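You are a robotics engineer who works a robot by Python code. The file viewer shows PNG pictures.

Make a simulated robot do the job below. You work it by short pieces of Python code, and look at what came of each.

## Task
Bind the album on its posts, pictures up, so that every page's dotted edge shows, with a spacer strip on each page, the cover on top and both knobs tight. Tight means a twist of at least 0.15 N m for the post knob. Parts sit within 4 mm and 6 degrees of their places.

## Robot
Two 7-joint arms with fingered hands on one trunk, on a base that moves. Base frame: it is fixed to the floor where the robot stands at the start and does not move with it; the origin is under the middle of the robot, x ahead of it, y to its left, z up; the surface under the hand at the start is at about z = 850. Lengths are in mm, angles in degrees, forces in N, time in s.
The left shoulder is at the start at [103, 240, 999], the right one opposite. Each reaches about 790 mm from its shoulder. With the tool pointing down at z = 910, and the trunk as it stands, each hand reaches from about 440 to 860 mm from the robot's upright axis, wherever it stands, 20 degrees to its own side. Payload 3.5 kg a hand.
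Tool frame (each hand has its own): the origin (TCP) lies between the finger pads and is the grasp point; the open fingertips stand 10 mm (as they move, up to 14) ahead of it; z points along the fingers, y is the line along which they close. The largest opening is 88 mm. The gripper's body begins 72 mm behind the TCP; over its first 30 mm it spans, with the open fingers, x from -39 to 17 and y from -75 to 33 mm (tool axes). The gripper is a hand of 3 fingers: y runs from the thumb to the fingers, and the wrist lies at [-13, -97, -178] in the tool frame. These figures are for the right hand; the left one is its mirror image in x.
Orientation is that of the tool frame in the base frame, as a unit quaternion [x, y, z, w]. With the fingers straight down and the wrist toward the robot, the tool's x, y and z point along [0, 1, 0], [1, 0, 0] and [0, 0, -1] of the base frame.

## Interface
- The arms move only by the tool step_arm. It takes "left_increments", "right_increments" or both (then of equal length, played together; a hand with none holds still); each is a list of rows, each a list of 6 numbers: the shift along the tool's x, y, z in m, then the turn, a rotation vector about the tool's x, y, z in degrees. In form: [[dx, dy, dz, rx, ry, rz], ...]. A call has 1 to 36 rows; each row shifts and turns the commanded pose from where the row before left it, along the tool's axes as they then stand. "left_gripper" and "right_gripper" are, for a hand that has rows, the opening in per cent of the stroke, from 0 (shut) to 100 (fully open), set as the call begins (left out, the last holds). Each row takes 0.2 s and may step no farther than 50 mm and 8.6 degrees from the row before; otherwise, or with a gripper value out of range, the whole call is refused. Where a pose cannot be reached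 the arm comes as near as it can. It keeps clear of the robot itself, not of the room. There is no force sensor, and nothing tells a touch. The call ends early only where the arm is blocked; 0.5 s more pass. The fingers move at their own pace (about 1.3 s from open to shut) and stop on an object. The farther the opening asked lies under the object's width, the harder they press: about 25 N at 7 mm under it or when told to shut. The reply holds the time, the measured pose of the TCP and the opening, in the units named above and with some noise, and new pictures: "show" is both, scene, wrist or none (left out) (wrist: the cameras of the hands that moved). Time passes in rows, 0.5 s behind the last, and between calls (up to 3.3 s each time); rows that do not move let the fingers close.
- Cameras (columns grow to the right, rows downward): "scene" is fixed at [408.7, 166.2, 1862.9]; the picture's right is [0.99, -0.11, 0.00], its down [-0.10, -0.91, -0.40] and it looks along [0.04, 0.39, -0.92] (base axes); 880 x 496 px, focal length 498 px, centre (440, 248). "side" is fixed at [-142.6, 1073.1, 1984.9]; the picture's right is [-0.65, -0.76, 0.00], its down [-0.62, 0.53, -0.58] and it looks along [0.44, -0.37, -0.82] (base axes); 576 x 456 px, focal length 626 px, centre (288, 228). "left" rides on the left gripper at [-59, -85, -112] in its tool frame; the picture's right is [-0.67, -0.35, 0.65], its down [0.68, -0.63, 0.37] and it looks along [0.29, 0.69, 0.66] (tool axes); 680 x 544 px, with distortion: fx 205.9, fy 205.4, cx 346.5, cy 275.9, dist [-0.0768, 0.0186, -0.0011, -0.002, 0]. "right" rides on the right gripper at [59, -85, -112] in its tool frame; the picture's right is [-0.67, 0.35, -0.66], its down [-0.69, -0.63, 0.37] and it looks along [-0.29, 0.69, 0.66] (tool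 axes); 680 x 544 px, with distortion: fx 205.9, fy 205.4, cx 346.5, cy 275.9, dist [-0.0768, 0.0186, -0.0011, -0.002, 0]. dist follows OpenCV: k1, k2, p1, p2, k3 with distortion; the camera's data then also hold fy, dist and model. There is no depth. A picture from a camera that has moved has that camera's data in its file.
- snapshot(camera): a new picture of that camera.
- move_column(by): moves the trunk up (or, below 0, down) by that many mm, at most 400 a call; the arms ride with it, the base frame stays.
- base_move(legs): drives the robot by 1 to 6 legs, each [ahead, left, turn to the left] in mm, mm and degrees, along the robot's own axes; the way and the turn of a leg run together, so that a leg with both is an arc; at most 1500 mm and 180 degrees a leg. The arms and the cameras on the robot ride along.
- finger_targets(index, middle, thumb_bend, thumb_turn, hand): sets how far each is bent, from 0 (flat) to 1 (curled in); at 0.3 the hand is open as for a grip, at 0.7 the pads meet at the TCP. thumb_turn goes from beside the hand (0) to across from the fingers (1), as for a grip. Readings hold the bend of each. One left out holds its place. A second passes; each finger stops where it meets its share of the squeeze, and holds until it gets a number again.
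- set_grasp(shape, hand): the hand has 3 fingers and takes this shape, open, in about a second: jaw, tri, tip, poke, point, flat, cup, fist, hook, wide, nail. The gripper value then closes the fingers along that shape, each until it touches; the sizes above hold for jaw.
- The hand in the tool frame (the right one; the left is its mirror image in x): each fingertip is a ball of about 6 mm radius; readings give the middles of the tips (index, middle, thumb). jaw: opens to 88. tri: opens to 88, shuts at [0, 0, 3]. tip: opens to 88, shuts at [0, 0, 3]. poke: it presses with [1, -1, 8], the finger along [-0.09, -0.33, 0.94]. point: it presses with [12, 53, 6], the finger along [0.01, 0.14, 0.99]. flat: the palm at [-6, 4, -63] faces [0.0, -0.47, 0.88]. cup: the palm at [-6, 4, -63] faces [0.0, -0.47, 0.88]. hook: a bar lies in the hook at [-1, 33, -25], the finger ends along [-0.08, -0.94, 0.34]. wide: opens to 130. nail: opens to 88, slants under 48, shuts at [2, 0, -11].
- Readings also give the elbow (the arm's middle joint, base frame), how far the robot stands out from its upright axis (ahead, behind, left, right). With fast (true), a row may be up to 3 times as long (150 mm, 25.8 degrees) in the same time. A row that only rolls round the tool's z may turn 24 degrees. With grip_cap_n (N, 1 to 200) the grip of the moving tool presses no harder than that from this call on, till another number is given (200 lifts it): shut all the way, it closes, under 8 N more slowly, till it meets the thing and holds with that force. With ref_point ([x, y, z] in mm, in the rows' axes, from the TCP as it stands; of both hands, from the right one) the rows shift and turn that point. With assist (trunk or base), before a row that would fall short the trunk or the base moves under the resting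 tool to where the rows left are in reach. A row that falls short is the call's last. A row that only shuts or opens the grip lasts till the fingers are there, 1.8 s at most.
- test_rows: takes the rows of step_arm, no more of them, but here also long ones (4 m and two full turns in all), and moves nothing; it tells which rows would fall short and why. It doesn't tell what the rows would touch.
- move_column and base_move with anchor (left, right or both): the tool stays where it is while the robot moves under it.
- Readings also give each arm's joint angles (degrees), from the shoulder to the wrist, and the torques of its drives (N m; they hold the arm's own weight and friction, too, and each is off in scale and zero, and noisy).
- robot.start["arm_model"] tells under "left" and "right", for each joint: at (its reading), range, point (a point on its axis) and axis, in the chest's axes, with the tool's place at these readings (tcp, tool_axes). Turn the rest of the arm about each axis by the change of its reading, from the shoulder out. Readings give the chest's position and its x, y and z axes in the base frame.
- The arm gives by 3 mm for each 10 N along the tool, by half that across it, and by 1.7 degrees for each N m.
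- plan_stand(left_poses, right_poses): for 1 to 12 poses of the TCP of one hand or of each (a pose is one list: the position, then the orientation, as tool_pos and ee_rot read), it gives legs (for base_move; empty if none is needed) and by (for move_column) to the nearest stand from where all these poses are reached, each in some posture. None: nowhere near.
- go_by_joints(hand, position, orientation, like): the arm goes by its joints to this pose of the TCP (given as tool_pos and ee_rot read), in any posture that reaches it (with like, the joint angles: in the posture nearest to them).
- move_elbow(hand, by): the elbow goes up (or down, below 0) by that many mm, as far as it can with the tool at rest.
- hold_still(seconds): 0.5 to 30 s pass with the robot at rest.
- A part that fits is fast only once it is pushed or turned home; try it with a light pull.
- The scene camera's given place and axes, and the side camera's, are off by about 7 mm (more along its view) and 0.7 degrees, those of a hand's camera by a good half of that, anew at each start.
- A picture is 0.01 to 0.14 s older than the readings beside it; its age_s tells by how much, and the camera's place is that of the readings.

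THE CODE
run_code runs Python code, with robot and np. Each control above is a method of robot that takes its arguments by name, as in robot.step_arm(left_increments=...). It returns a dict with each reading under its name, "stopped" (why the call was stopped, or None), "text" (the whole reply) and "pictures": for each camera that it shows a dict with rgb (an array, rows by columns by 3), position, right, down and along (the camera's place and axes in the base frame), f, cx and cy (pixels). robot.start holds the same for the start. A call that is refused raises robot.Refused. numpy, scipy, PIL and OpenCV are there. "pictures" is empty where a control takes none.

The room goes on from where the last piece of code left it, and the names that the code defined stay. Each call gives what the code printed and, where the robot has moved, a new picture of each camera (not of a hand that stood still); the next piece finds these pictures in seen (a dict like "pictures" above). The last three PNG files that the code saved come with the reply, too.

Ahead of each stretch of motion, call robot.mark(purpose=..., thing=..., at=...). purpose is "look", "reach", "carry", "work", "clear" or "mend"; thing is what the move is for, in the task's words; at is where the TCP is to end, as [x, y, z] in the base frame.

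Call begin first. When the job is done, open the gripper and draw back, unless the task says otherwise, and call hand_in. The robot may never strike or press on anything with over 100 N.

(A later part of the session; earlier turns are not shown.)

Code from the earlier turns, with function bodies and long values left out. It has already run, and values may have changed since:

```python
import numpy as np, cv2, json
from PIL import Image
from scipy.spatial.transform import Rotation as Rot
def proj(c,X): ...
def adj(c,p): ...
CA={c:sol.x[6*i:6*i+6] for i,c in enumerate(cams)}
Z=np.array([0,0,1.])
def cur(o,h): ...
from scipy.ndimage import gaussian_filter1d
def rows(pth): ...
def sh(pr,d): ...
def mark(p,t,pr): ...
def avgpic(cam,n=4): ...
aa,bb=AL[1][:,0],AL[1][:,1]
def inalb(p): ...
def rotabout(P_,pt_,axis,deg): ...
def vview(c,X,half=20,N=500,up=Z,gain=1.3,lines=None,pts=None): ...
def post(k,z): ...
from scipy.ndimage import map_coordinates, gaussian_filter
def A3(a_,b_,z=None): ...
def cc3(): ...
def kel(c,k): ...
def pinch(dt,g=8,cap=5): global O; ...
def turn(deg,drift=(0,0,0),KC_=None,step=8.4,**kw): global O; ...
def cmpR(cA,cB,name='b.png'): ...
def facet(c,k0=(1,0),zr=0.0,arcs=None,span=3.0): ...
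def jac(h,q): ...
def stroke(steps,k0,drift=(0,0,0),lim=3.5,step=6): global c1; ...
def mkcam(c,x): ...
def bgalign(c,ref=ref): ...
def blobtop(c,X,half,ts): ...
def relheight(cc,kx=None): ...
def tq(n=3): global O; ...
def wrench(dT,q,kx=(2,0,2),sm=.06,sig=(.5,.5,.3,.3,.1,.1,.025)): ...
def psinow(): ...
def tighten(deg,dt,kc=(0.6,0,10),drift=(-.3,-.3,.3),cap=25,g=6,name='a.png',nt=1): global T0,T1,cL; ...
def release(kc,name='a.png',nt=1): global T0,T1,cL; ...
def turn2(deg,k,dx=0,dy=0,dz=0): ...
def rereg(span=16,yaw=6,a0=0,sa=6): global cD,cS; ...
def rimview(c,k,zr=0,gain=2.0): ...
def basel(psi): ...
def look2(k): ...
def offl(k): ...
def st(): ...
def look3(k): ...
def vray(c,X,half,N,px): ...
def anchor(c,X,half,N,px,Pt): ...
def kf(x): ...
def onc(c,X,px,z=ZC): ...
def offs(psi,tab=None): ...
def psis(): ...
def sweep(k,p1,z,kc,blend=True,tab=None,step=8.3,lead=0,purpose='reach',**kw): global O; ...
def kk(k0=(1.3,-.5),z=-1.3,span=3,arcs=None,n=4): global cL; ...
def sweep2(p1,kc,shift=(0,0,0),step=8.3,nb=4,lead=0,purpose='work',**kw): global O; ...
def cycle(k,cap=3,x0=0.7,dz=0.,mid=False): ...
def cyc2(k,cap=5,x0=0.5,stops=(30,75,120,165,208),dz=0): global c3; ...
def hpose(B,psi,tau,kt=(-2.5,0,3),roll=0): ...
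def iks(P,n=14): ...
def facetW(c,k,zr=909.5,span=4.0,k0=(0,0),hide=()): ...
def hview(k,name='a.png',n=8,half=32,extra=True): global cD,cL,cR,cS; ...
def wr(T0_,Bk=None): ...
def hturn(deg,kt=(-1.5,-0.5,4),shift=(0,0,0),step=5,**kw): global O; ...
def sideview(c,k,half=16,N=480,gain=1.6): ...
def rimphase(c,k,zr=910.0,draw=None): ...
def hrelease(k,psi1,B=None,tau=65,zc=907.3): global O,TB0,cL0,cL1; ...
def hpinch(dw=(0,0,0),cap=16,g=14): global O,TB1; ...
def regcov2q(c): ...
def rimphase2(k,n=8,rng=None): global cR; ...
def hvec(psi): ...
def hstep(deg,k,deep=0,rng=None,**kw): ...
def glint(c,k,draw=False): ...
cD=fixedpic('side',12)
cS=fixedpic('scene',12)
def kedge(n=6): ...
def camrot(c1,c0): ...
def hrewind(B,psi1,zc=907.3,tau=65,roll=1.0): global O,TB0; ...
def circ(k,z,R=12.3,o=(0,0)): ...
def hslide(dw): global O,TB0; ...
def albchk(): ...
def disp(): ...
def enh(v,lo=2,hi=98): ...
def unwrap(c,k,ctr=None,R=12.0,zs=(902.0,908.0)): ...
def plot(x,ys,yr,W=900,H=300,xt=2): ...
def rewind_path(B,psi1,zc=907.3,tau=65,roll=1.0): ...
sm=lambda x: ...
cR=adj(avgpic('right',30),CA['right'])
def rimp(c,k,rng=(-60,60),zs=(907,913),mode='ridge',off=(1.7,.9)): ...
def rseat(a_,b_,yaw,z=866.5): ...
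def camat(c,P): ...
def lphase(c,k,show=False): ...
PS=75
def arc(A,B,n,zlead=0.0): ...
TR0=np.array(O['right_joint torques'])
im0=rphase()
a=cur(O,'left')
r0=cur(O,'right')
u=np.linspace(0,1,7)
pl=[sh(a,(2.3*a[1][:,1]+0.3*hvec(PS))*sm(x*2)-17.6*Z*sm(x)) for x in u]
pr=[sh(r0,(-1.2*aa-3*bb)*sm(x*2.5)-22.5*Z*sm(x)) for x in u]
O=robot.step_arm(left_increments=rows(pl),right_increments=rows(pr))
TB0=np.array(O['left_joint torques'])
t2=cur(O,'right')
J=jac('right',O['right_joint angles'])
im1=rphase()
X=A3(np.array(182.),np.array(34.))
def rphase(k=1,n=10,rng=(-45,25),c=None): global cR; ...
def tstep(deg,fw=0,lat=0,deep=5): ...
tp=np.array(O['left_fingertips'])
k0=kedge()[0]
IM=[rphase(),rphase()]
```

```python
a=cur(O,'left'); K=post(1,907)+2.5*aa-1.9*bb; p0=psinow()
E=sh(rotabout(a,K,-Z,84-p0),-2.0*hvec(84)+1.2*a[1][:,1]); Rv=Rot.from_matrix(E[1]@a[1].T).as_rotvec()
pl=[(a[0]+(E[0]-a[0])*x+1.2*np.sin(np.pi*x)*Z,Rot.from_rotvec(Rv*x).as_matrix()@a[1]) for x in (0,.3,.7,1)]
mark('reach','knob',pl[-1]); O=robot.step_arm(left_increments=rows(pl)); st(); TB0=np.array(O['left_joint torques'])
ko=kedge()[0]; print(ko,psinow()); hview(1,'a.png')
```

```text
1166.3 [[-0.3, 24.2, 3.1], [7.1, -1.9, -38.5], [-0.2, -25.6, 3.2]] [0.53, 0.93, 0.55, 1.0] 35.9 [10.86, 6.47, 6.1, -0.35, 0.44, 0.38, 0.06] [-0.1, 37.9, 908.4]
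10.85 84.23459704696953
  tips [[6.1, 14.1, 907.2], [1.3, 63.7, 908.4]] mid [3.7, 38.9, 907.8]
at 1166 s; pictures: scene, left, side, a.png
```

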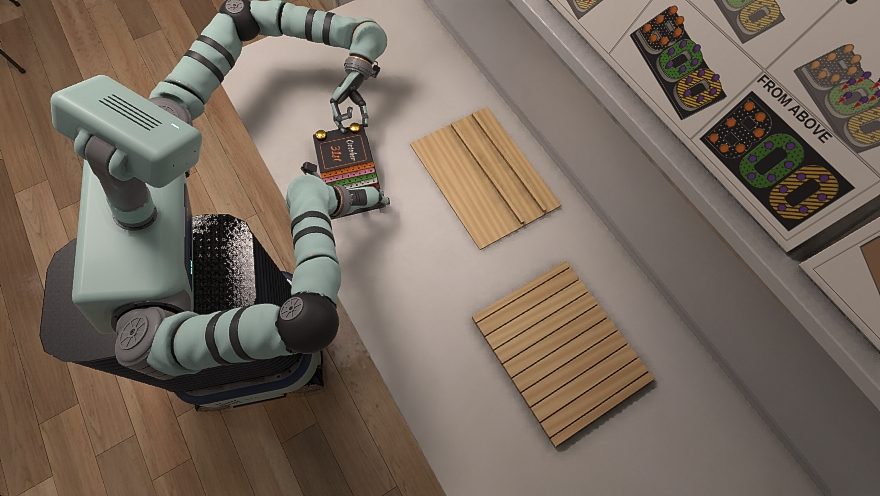

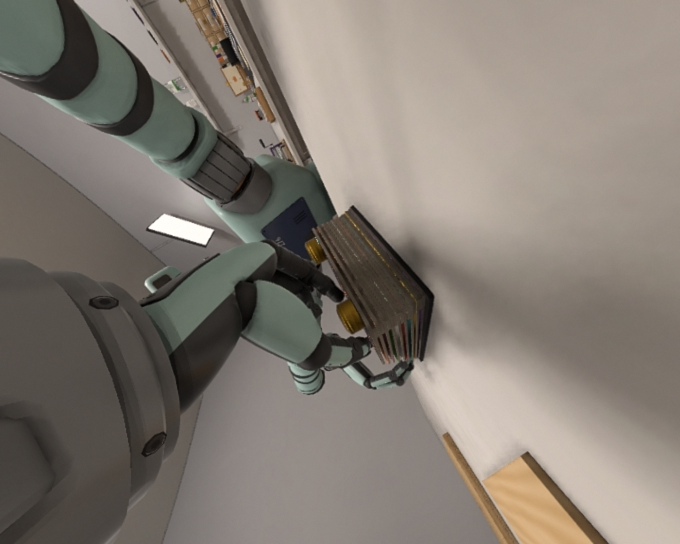

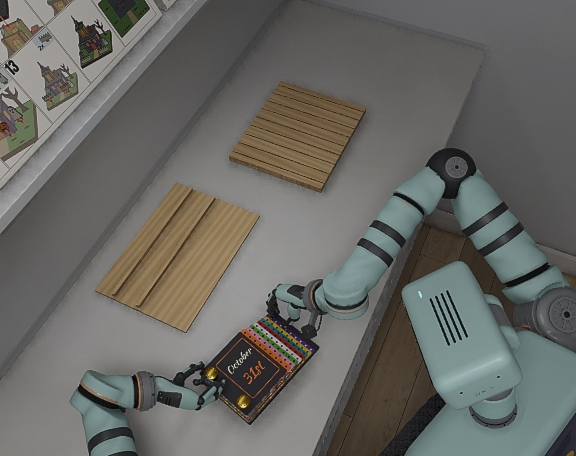

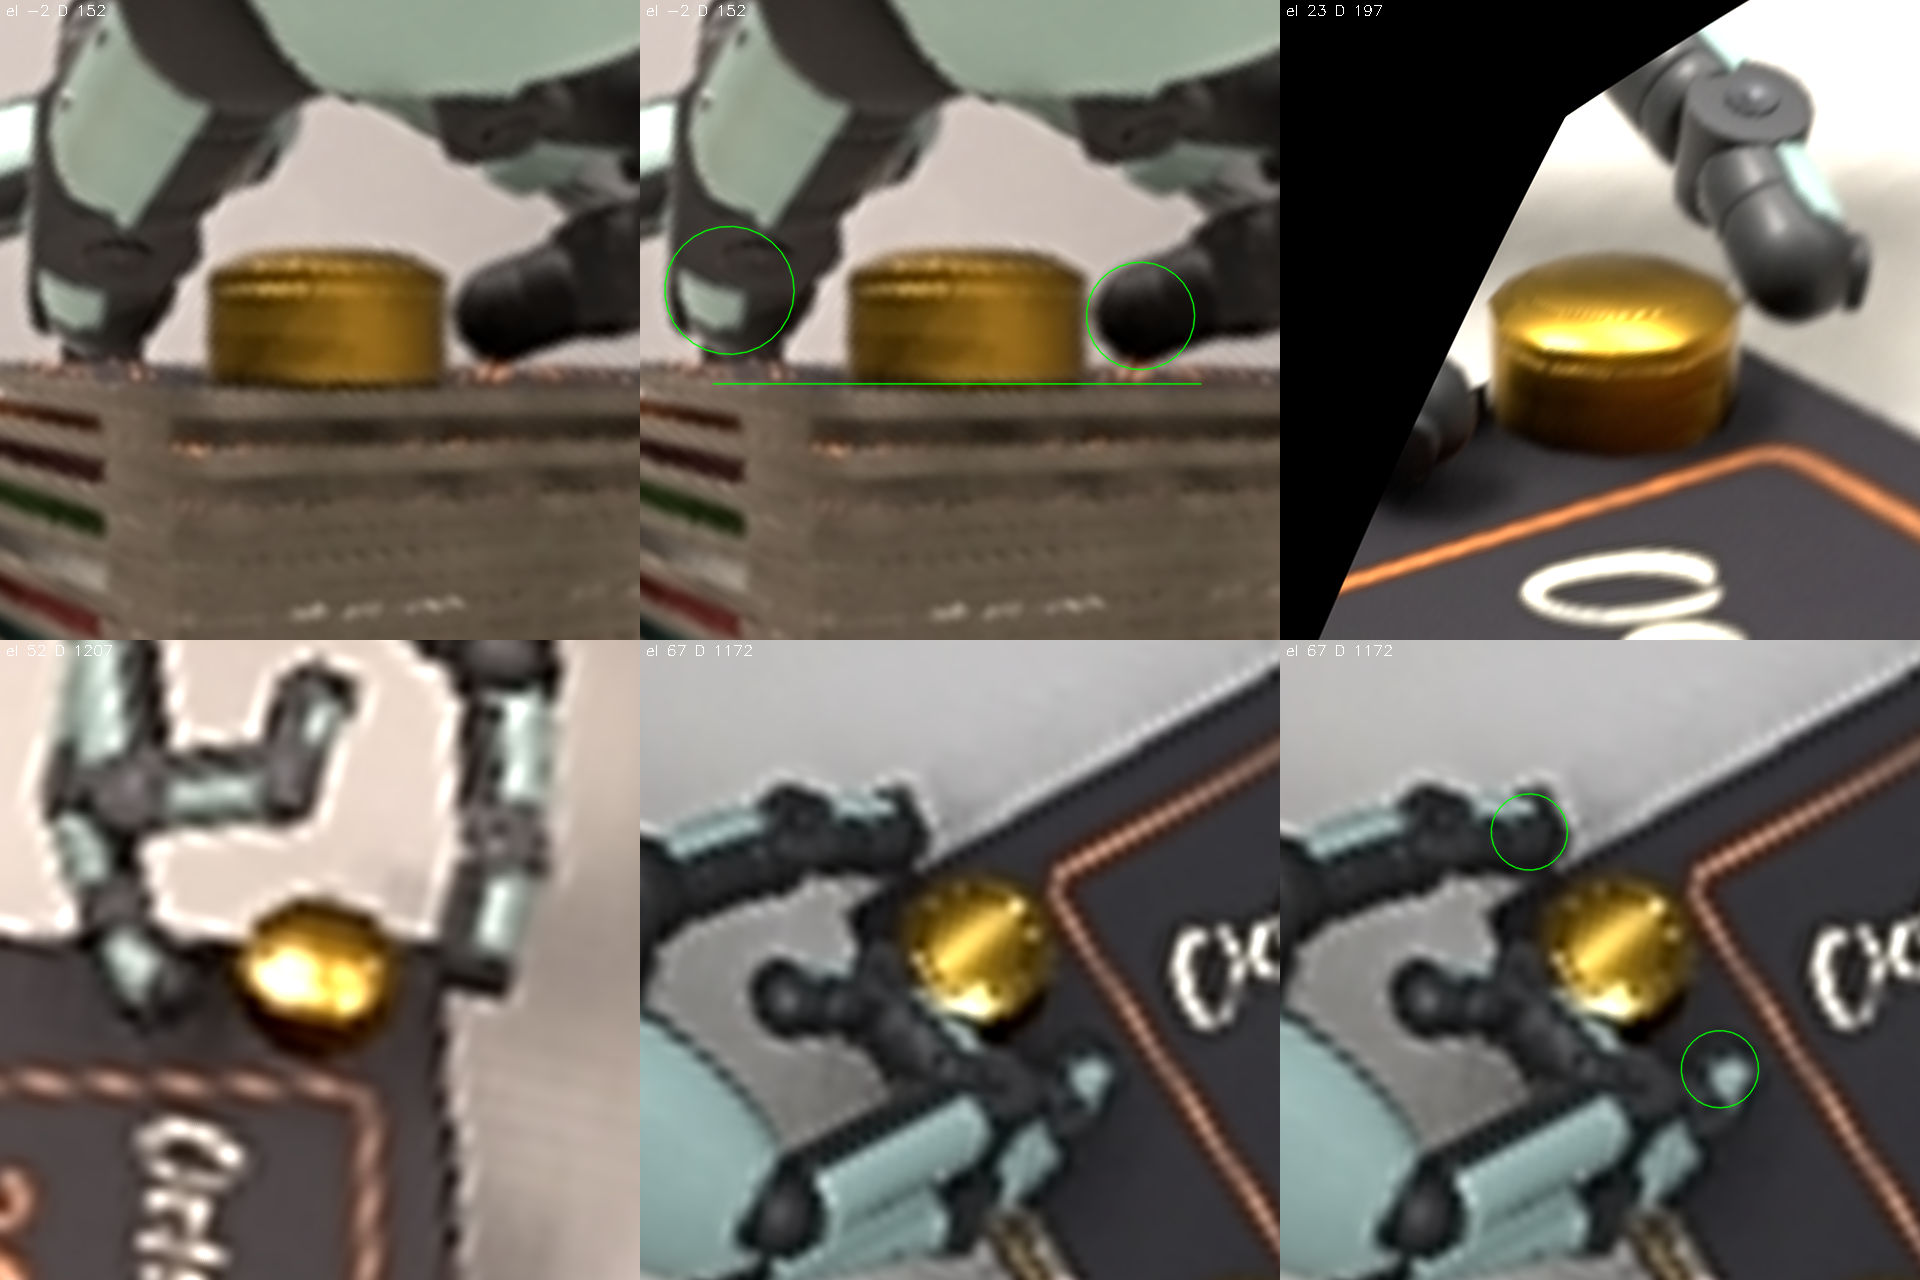

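```python
IM=[]; rphase()
hpinch((0,0,0),cap=30,g=10); tp=np.array(O['left_fingertips']); k0=kedge()[0]; print('apart',np.linalg.norm(tp[0]-tp[2]).round(1),k0); IM.append(rphase(rng=(-45,15)))
if 10<k0<15.5:
    for i in range(3):
        ke=kedge()[0]; d,al=tstep(8,fw=(-0.9 if ke>13.5 else -0.3),lat=0,deep=2+max(0,(ke-11.8)*1.4)); ke=kedge()[0]; IM.append(rphase(rng=(-45,22)))
        if d<23 or ke<10.3 or ke>16.3: print('stop'); break
Image.fromarray(np.hstack(IM)).save('b.png'); hview(1,'a.png')
```

```text
right outline 11.45  knob 1 up z 908.0 phase 7.1 amp 0.063 rms 0.032
1168.6 [[-0.1, 13.4, 3.4], [7.8, -3.3, -48.6], [-0.7, -15.5, 1.7]] [0.62, 1.0, 0.62, 1.0] 14.0 [11.1, 8.12, 6.73, -0.77, 0.58, 0.9, 0.09] [2.2, 39.0, 908.3]
  hand pushes: along -4.2 y 0.9 up 2.7 | cw twist -0.005 dT [ 0.24  1.65  0.63 -0.42  0.14  0.52  0.03] resid [-0.15 -0.07  0.21  0.02 -0.02  0.    0.  ]
apart 29.0 13.35
  right outline 9.6  knob 1 up z 910.5 phase 6.8 amp 0.060 rms 0.032
None psi 91.8
1169.5 [[-0.1, 13.4, 3.4], [7.6, -1.9, -48.7], [-0.7, -15.5, 1.7]] [0.62, 1.0, 0.62, 1.0] 14.8 [11.18, 8.6, 5.39, -1.19, -0.23, 0.68, 0.09] [1.8, 38.8, 907.1]
  hand pushes: along -7.3 y 0.5 up 0.4 | cw twist 0.377 dT [ 0.32  2.13 -0.71 -0.84 -0.67  0.3   0.03] resid [ 1.03 -0.25 -0.16 -0.03 -0.03  0.01  0.  ]
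  tips apart 29.0 kedge 13.4
  right outline 9.7  knob 1 up z 910.5 phase 6.3 amp 0.060 rms 0.043
None psi 99.9
1170.4 [[-0.5, 13.8, 4.2], [7.6, -1.9, -48.7], [-0.7, -15.5, 1.7]] [0.61, 1.0, 0.62, 1.0] 13.6 [13.27, 7.12, 5.69, -0.4, 0.32, 0.75, 0.03] [1.6, 38.9, 908.1]
  hand pushes: along -3.2 y 1.5 up 1.7 | cw twist 0.298 dT [ 2.41  0.65 -0.41 -0.05 -0.12  0.37 -0.03] resid [ 2.2  -0.47 -0.52 -0.03 -0.06  0.03  0.01]
  tips apart 29.4 kedge 11.95
  right outline 9.45  knob 1 up z 910.5 phase 8.7 amp 0.088 rms 0.028
None psi 107.8
1171.3 [[-1.4, 18.3, 3.4], [6.6, -6.0, -44.7], [-1.5, -16.1, 3.2]] [0.58, 0.97, 0.63, 1.0] 16.0 [14.44, 5.97, 5.51, -1.24, 0.47, 0.78, 0.05] [-1.3, 37.9, 908.4]
  hand pushes: along -2.2 y -0.3 up 2.8 | cw twist 0.071 dT [ 3.58 -0.5  -0.59 -0.89  0.03  0.4  -0.01] resid [ 2.7  -1.52 -1.08 -0.41 -0.15  0.15  0.  ]
  tips apart 34.4 kedge 11.75
  right outline 8.95  knob 1 up z 910.5 phase 10.2 amp 0.114 rms 0.024
  tips [[-3.3, 22.3, 903.7], [7.0, 55.1, 904.5]] mid [1.8, 38.7, 904.1]
at 1171 s; pictures: scene, left, side, b.png, a.png
```

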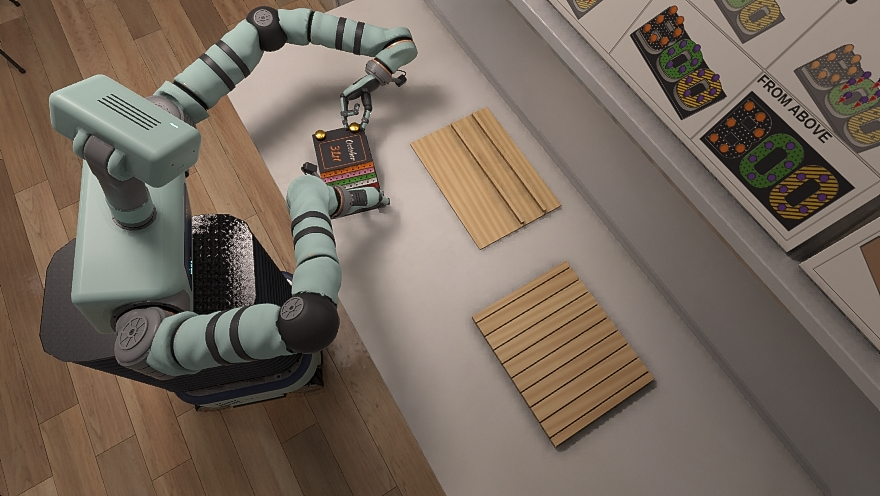

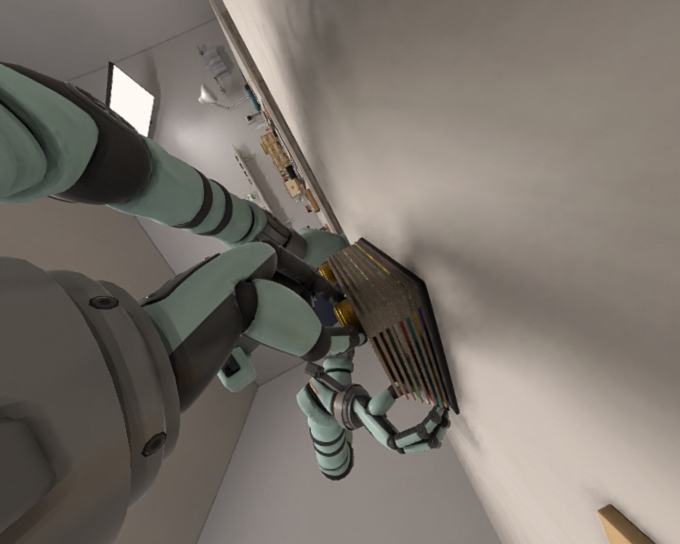

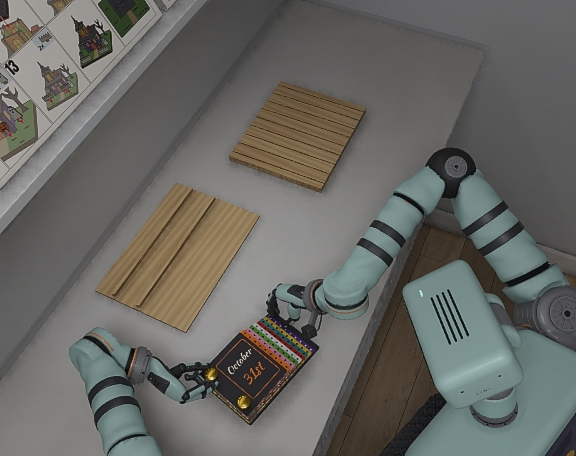

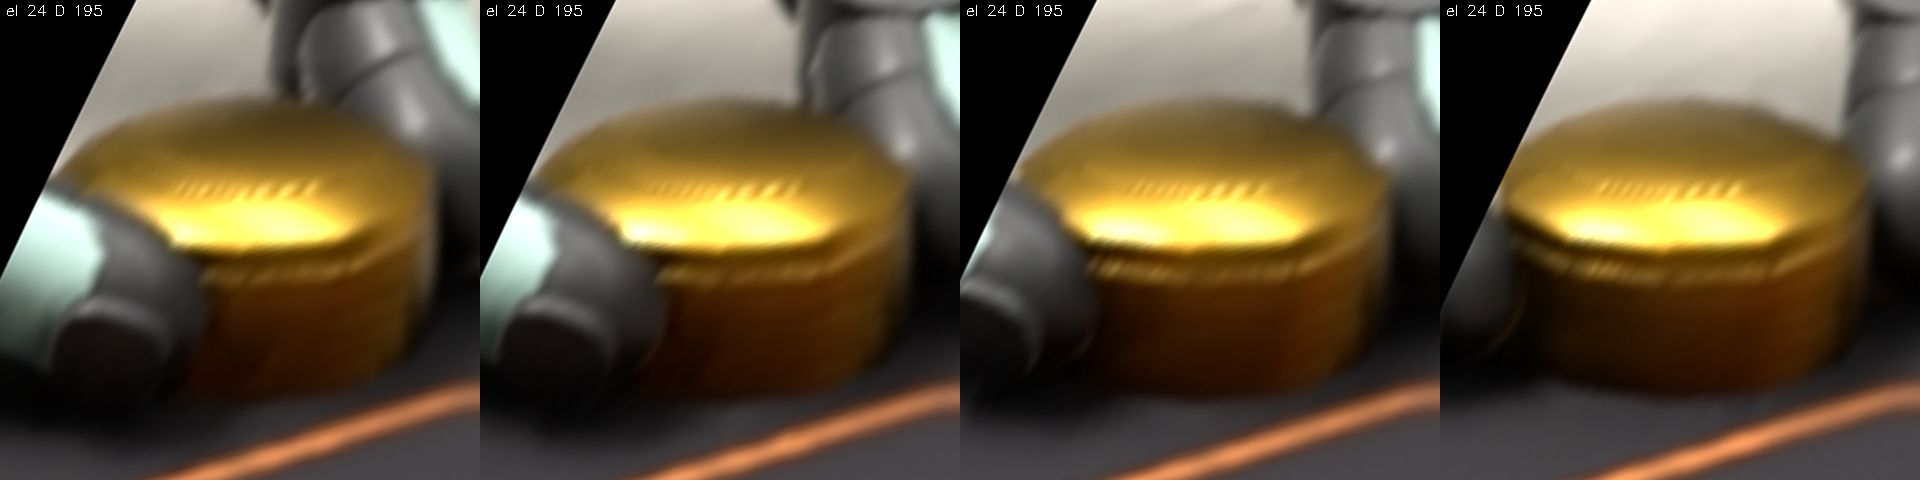

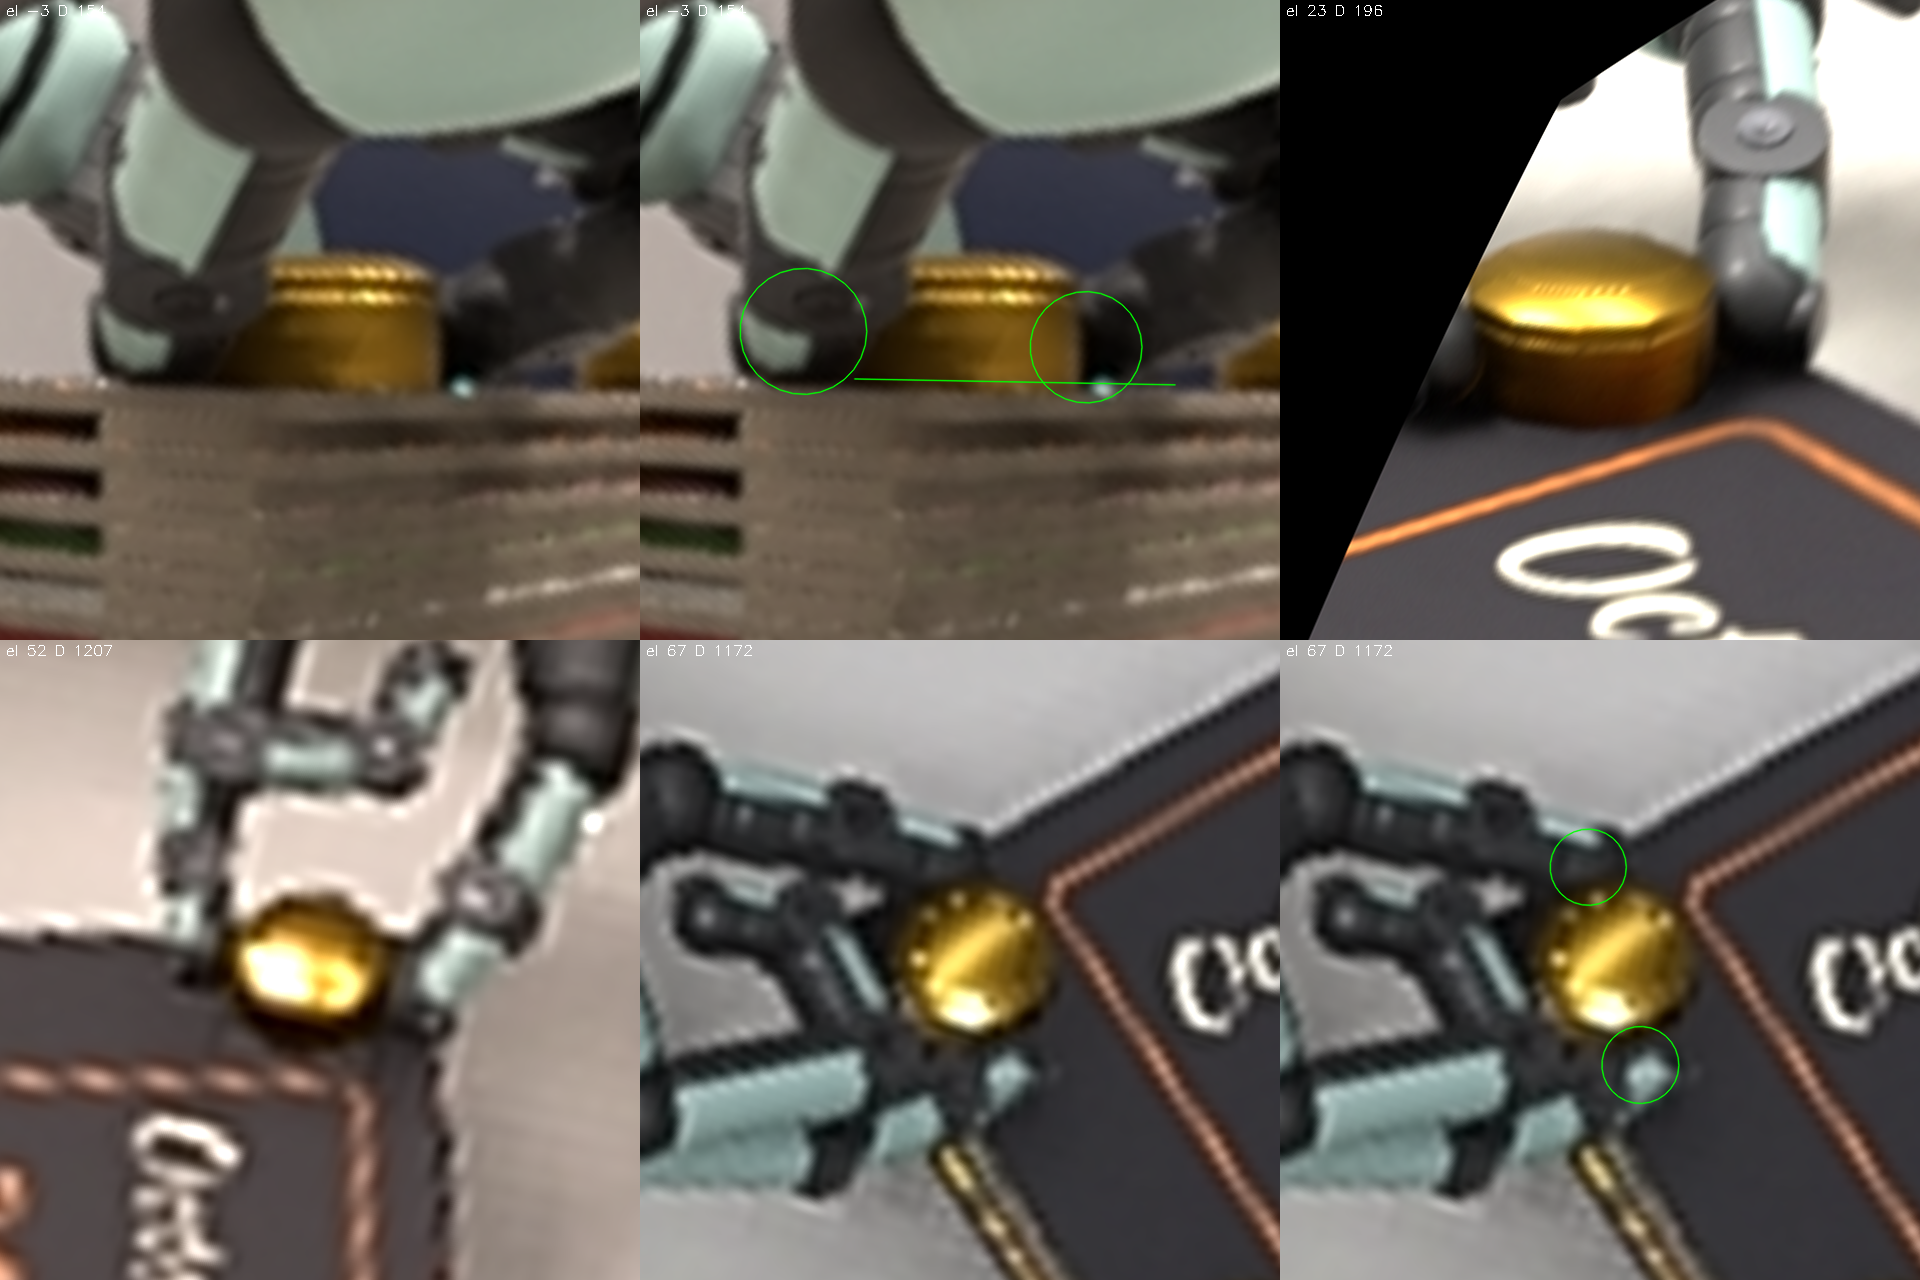

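```python
hrelease(1,None); print(camrot(cL1,cL0)); rphase(); rphase()
a=cur(O,'left'); r0=cur(O,'right'); n=12; u=np.linspace(0,1,n+1)
pl=[sh(a,Z*(24*sm(x/.35)+50*sm((x-.2)/.8))+(-55*aa-20*bb)*sm((x-.25)/.75)) for x in u]
pr=[sh(r0,Z*(30*sm(x/.35)+75*sm((x-.2)/.8))+(70*aa-50*bb)*sm((x-.2)/.8)) for x in u]
print(robot.test_rows(left_increments=rows(pl),right_increments=rows(pr))['text'][:200])
```

```text
t=1172.7 None [637.07 686.15 908.9 ] open 34.7 [[-0.1, 23.5, 2.8], [6.5, -2.8, -39.4], [-0.4, -25.1, 3.1]] [0.54, 0.93, 0.54, 1.0]
  hand pushes: along -3.5 y 1.8 up 3.8 | cw twist 0.096 dT [ 1.25  1.37  0.19 -0.52  0.15  0.41 -0.04] resid [ 0.33 -0.34 -0.26 -0.16 -0.03  0.04 -0.  ]
  released tcp [-0.9, 37.8, 908.9]
(array([ 0.04, -0.07, -0.01]), np.float64(0.027236388936399732))
  right outline 9.4  knob 1 up z 909.25 phase 10.9 amp 0.097 rms 0.023
  right outline 9.45  knob 1 up z 909.25 phase 11.1 amp 0.098 rms 0.023
left hand would fall short: row 5, 6, 7, 8, 9, 10 (row 5: joint 6 at its end (1 is at the shoulder); short by 6.0 mm and 0.0 degrees; no clear posture reaches the last pose from here; it does with the
at 1173 s; pictures: scene, left, side
```

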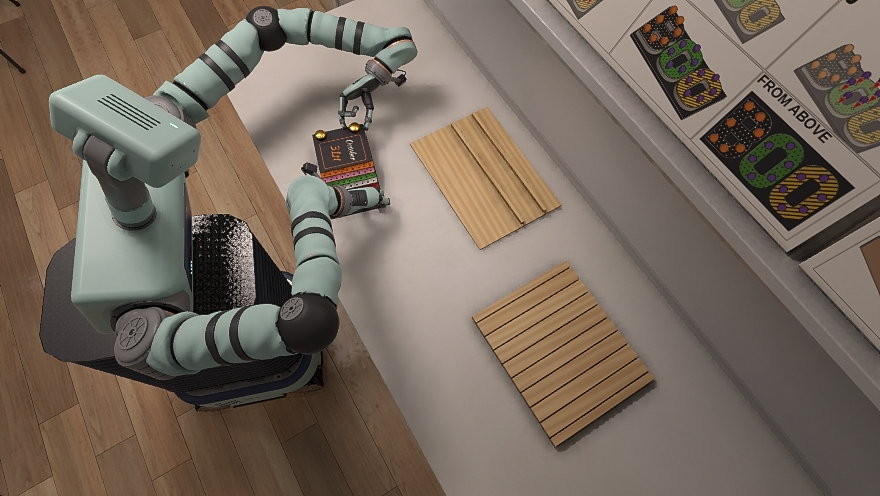

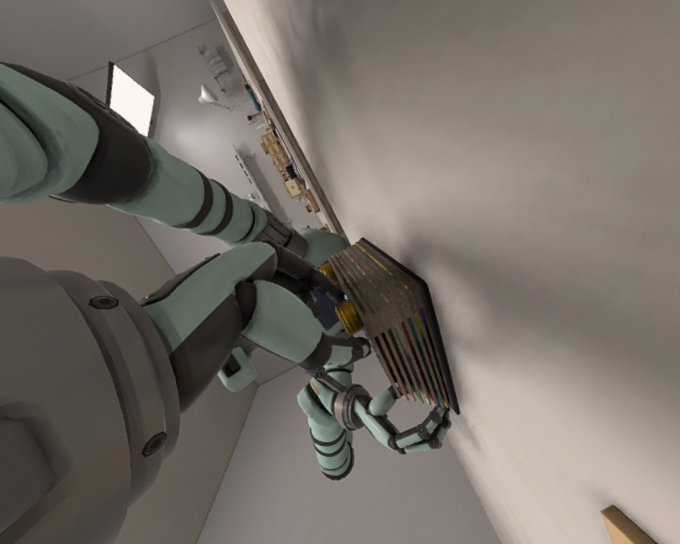

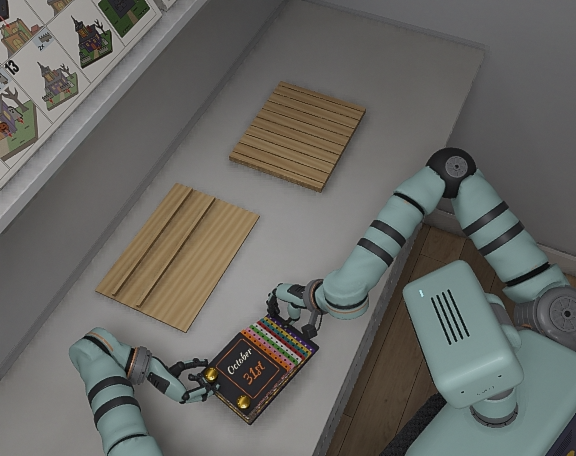

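```python
pl=[sh(rotabout(a,a[0],-Z,-24*sm(x/.7)),Z*(24*sm(x/.35)+56*sm((x-.2)/.8))+(-55*aa-40*bb)*sm((x-.25)/.75)) for x in u]
r=robot.test_rows(left_increments=rows(pl),right_increments=rows(pr))['text']; print(r[:160])
if r.startswith('every'):
    mark('clear','album',pl[7]); O=robot.step_arm(left_increments=rows(pl[:6]),right_increments=rows(pr[:6])); print(O['stopped'])
    mark('clear','album',pl[-1]); O=robot.step_arm(left_increments=rows(pl[5:]),right_increments=rows(pr[5:]),left_gripper=100,right_gripper=100,grip_cap_n=200); print(O['stopped']); st()
    rereg(span=4,yaw=3,sa=4); disp()
    cL=adj(avgpic('left',16),CA['left']); cR=adj(avgpic('right',10),CA['right'])
    X=A3(np.array(85.),np.array(0.)); X[2]=880
    Image.fromarray(np.hstack([vview(c,X,125,660,gain=1.4) for c in (cS,cD,cR)])).save('a.png')
    Image.fromarray(np.hstack([vview(cL,(post(0,880)+post(1,880))/2,72,980,gain=1.6),vview(cR,X,120,980,gain=1.4)])).save('b.png')
    for k in (1,0): lphase(cL,k)
```

```text
every row is in reach
left fingertips at the last pose, as now bent (base frame): [[219.0, 932.0, 987.0], [234.0, 972.0, 1011.0], [265.0, 944.0, 987.0]]
right f
None
None
1177.4 [[-0.3, 46.4, 2.6], [6.8, -3.0, -40.0], [0.0, -50.0, 1.1]] [0.33, 0.93, 0.3, 0.97] 84.1 [9.17, 4.64, 6.12, -0.82, 0.44, 0.27, 0.1] [-56.8, -1.4, 988.8]
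album moved [-0.83 -0.77  0.3 ] score 1608 posts mid [599.9 696.7   0. ] from start 35.4 yaw 2.4
    posts [-34.7  -6.8] 35.4
    centre [-34.6  -3. ] 34.8
    end [-34.5   1.1] 34.6
    corner A [-37.2  -7.3] 37.9
    corner B [-32.3  -7.4] 33.1
knob 1 outline -8.55 13.65
  knob 1 up z 899.25 phase 5.0 amp 0.062 rms 0.075
  knob 1 up z 909.75 phase 6.6 amp 0.097 rms 0.059
  knob 1 dn z 908.75 phase 5.2 amp 0.066 rms 0.044
  knob 1 up z 910.0 phase 6.6 amp 0.098 rms 0.058
knob 0 outline -9.15 14.0
  knob 0 up z 899.5 phase 5.4 amp 0.030 rms 0.069
  knob 0 up z 907.75 phase 9.7 amp 0.062 rms 0.059
  knob 0 dn z 909.0 phase 15.4 amp 0.021 rms 0.053
  knob 0 up z 910.25 phase 13.7 amp 0.033 rms 0.063
at 1202 s; pictures: scene, right, left, side, a.png, b.png
```

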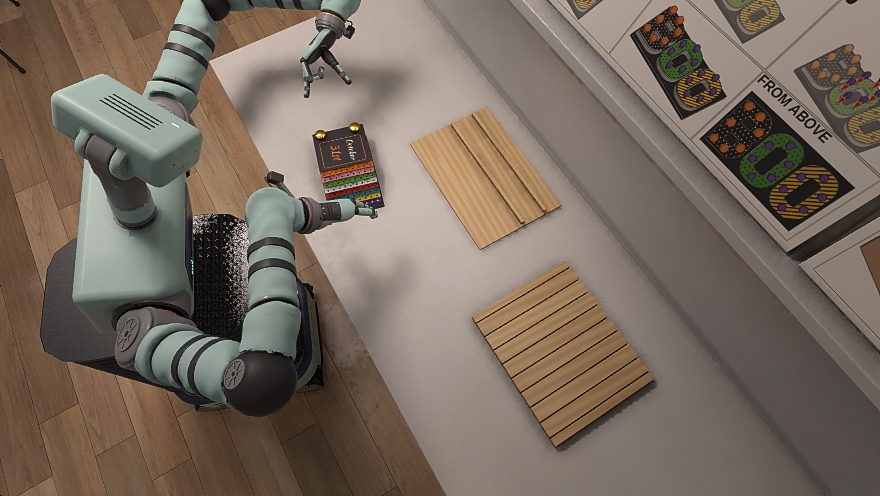

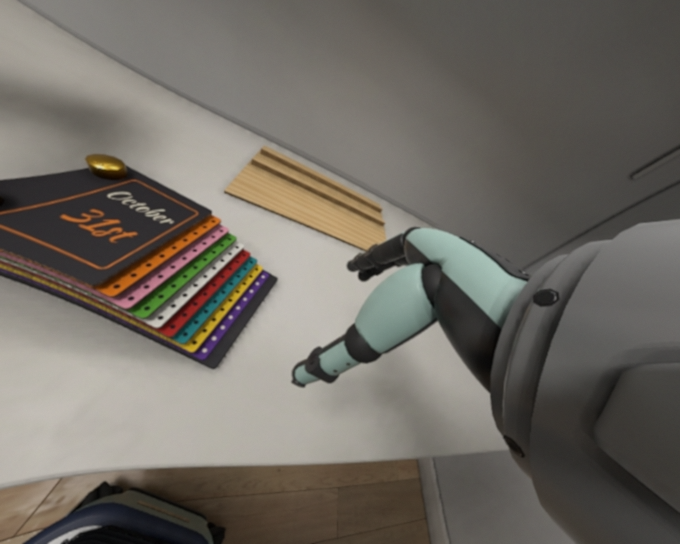

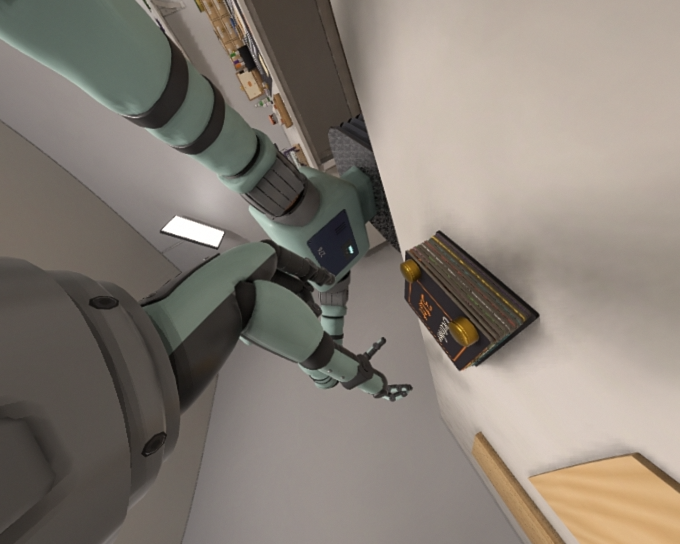

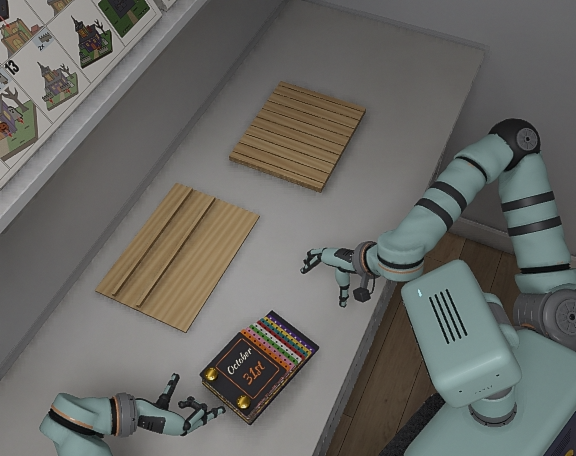

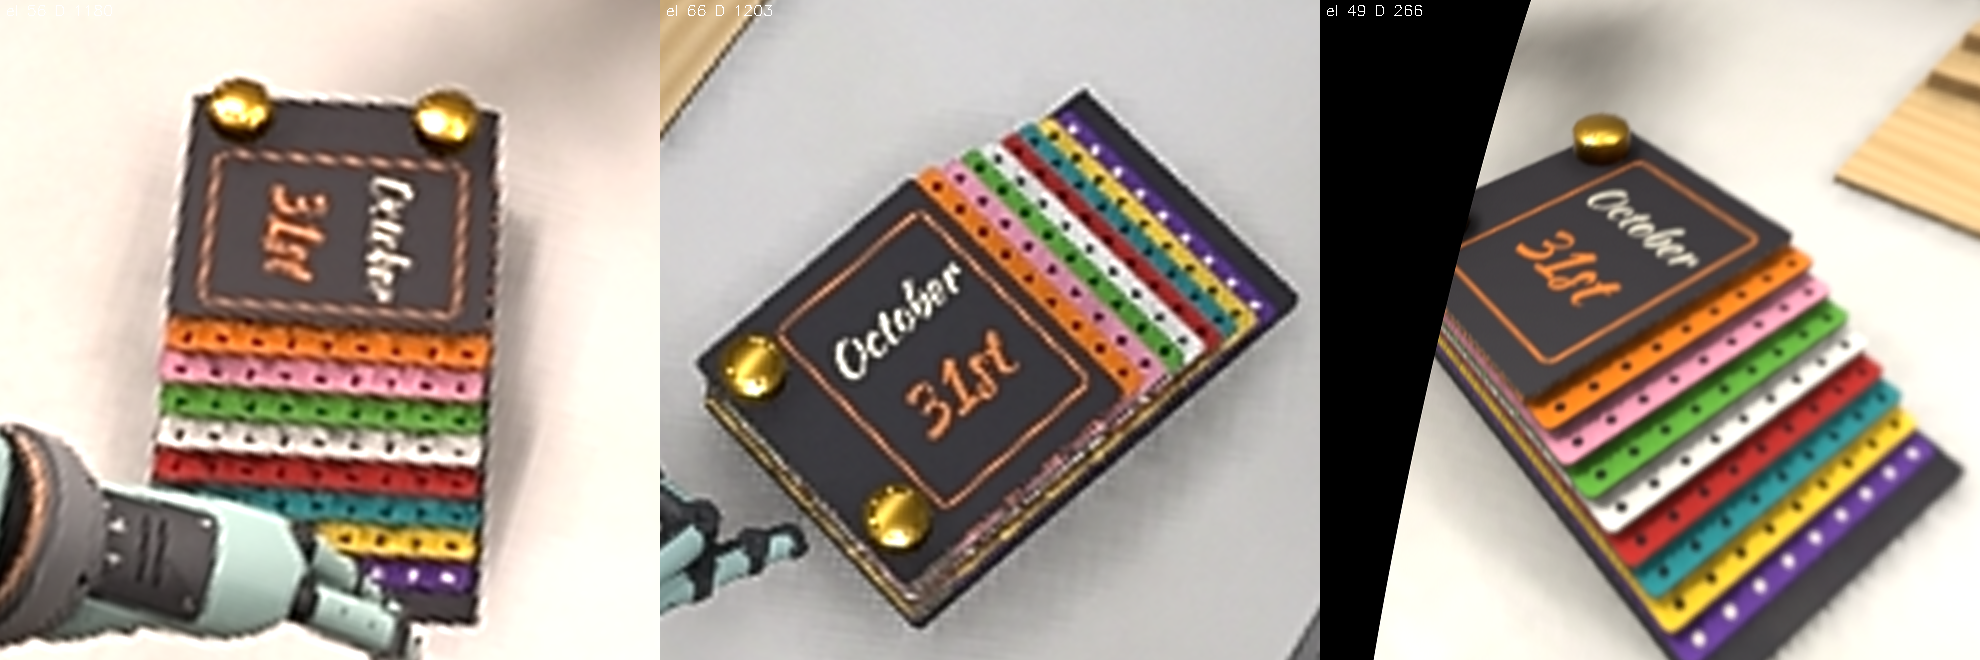

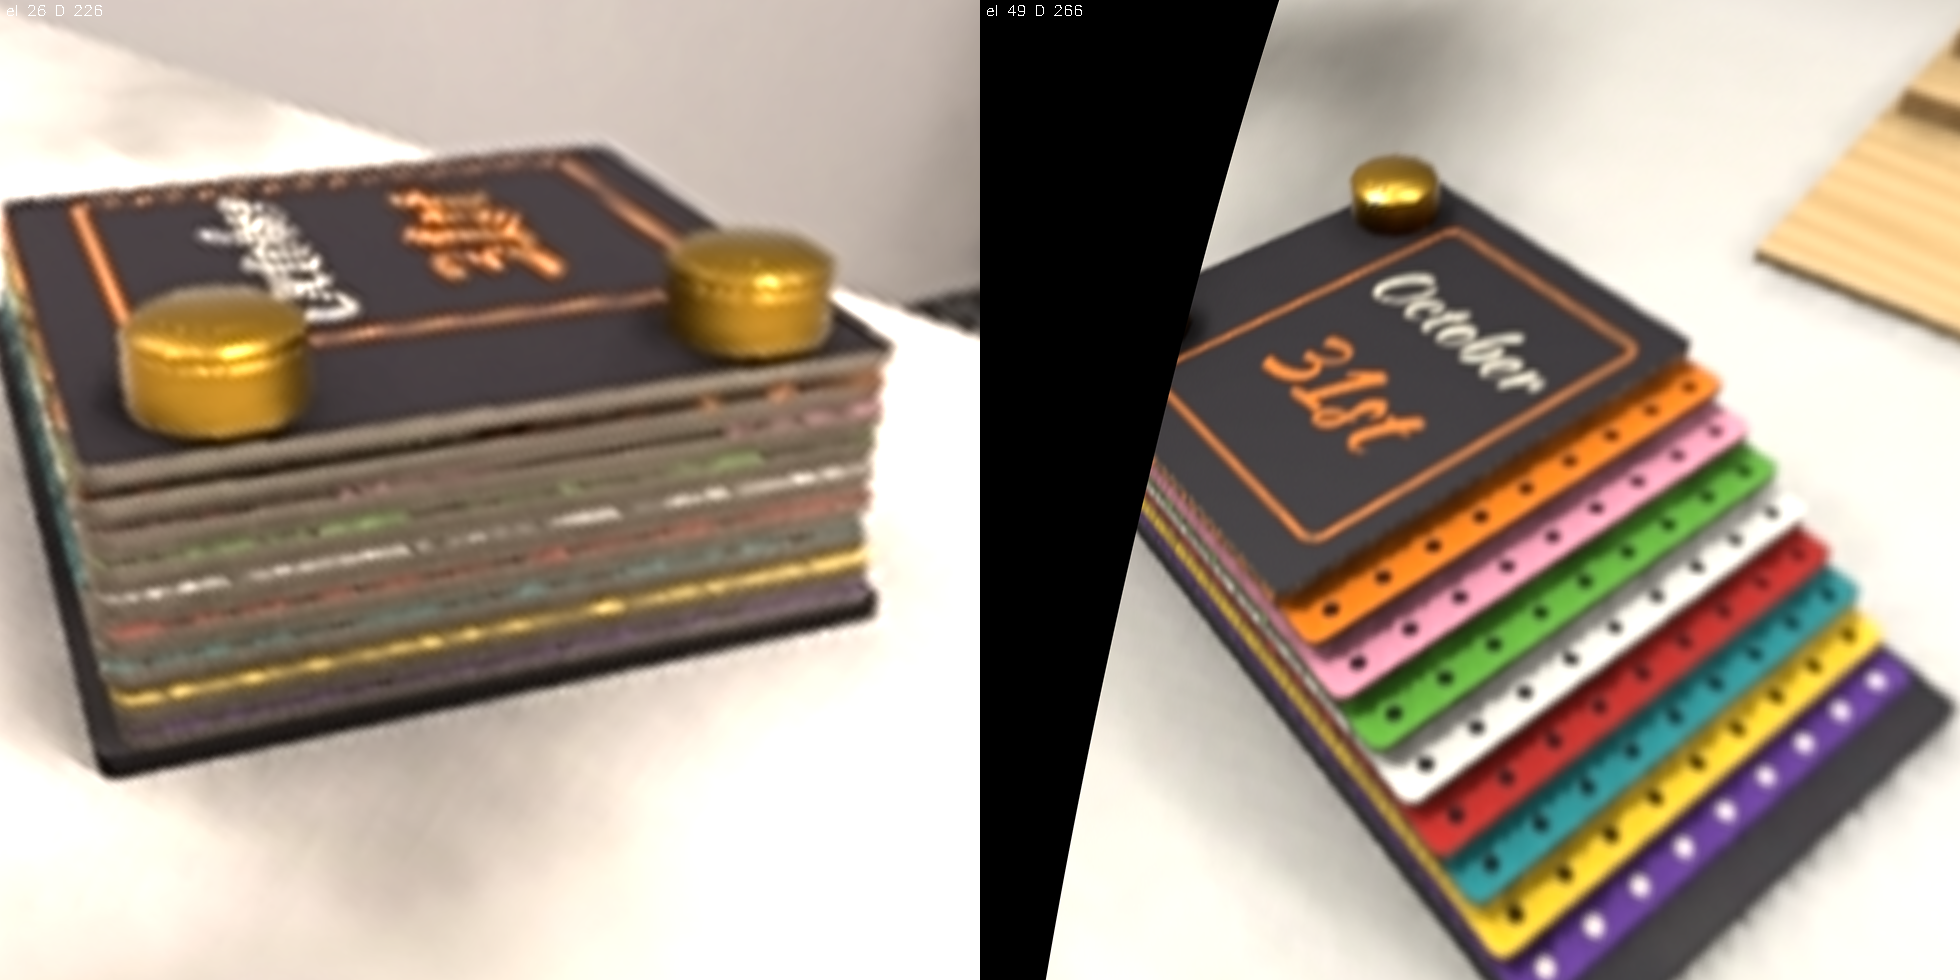

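```python
s0=robot.start['pictures']['scene']['rgb']; s1=np.clip(cS['rgb'],0,255).astype(np.uint8)
A_=[cv2.resize(x[90:460,270:680],None,fx=1.55,fy=1.55,interpolation=cv2.INTER_CUBIC) for x in (s0,s1)]
Image.fromarray(np.hstack(A_+[((A_[0].astype(int)+A_[1])//2).astype(np.uint8)])).save('a.png')
print(O['left_opening'],O['right_opening'],inalb(cur(O,'left')[0]),inalb(cur(O,'right')[0]))
```

```text
84.1 80.6 [-56.0, -0.3, 988.8] [251.1, -18.7, 962.2]
at 1202 s; pictures: a.png
```

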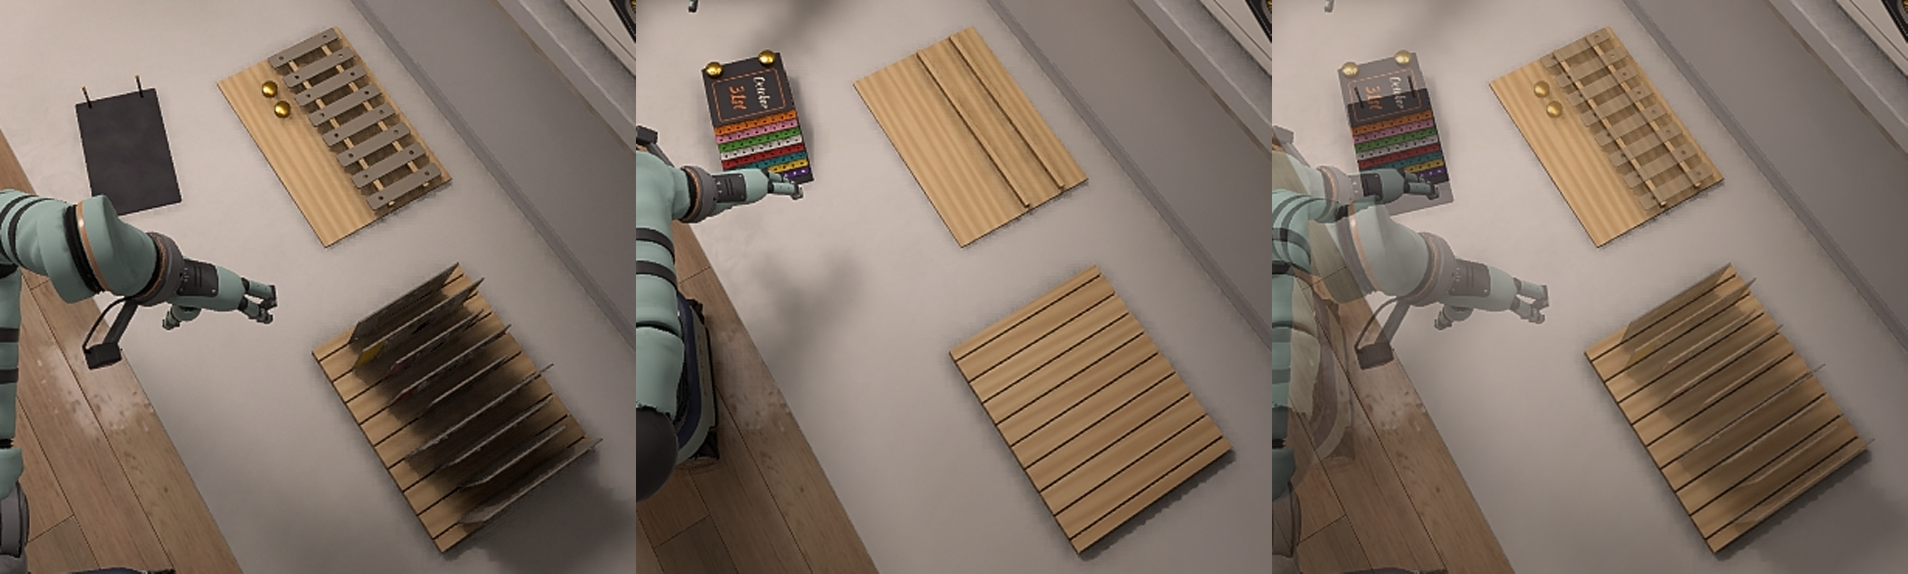

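Request:
hand_in()

```text
Handed in.
```

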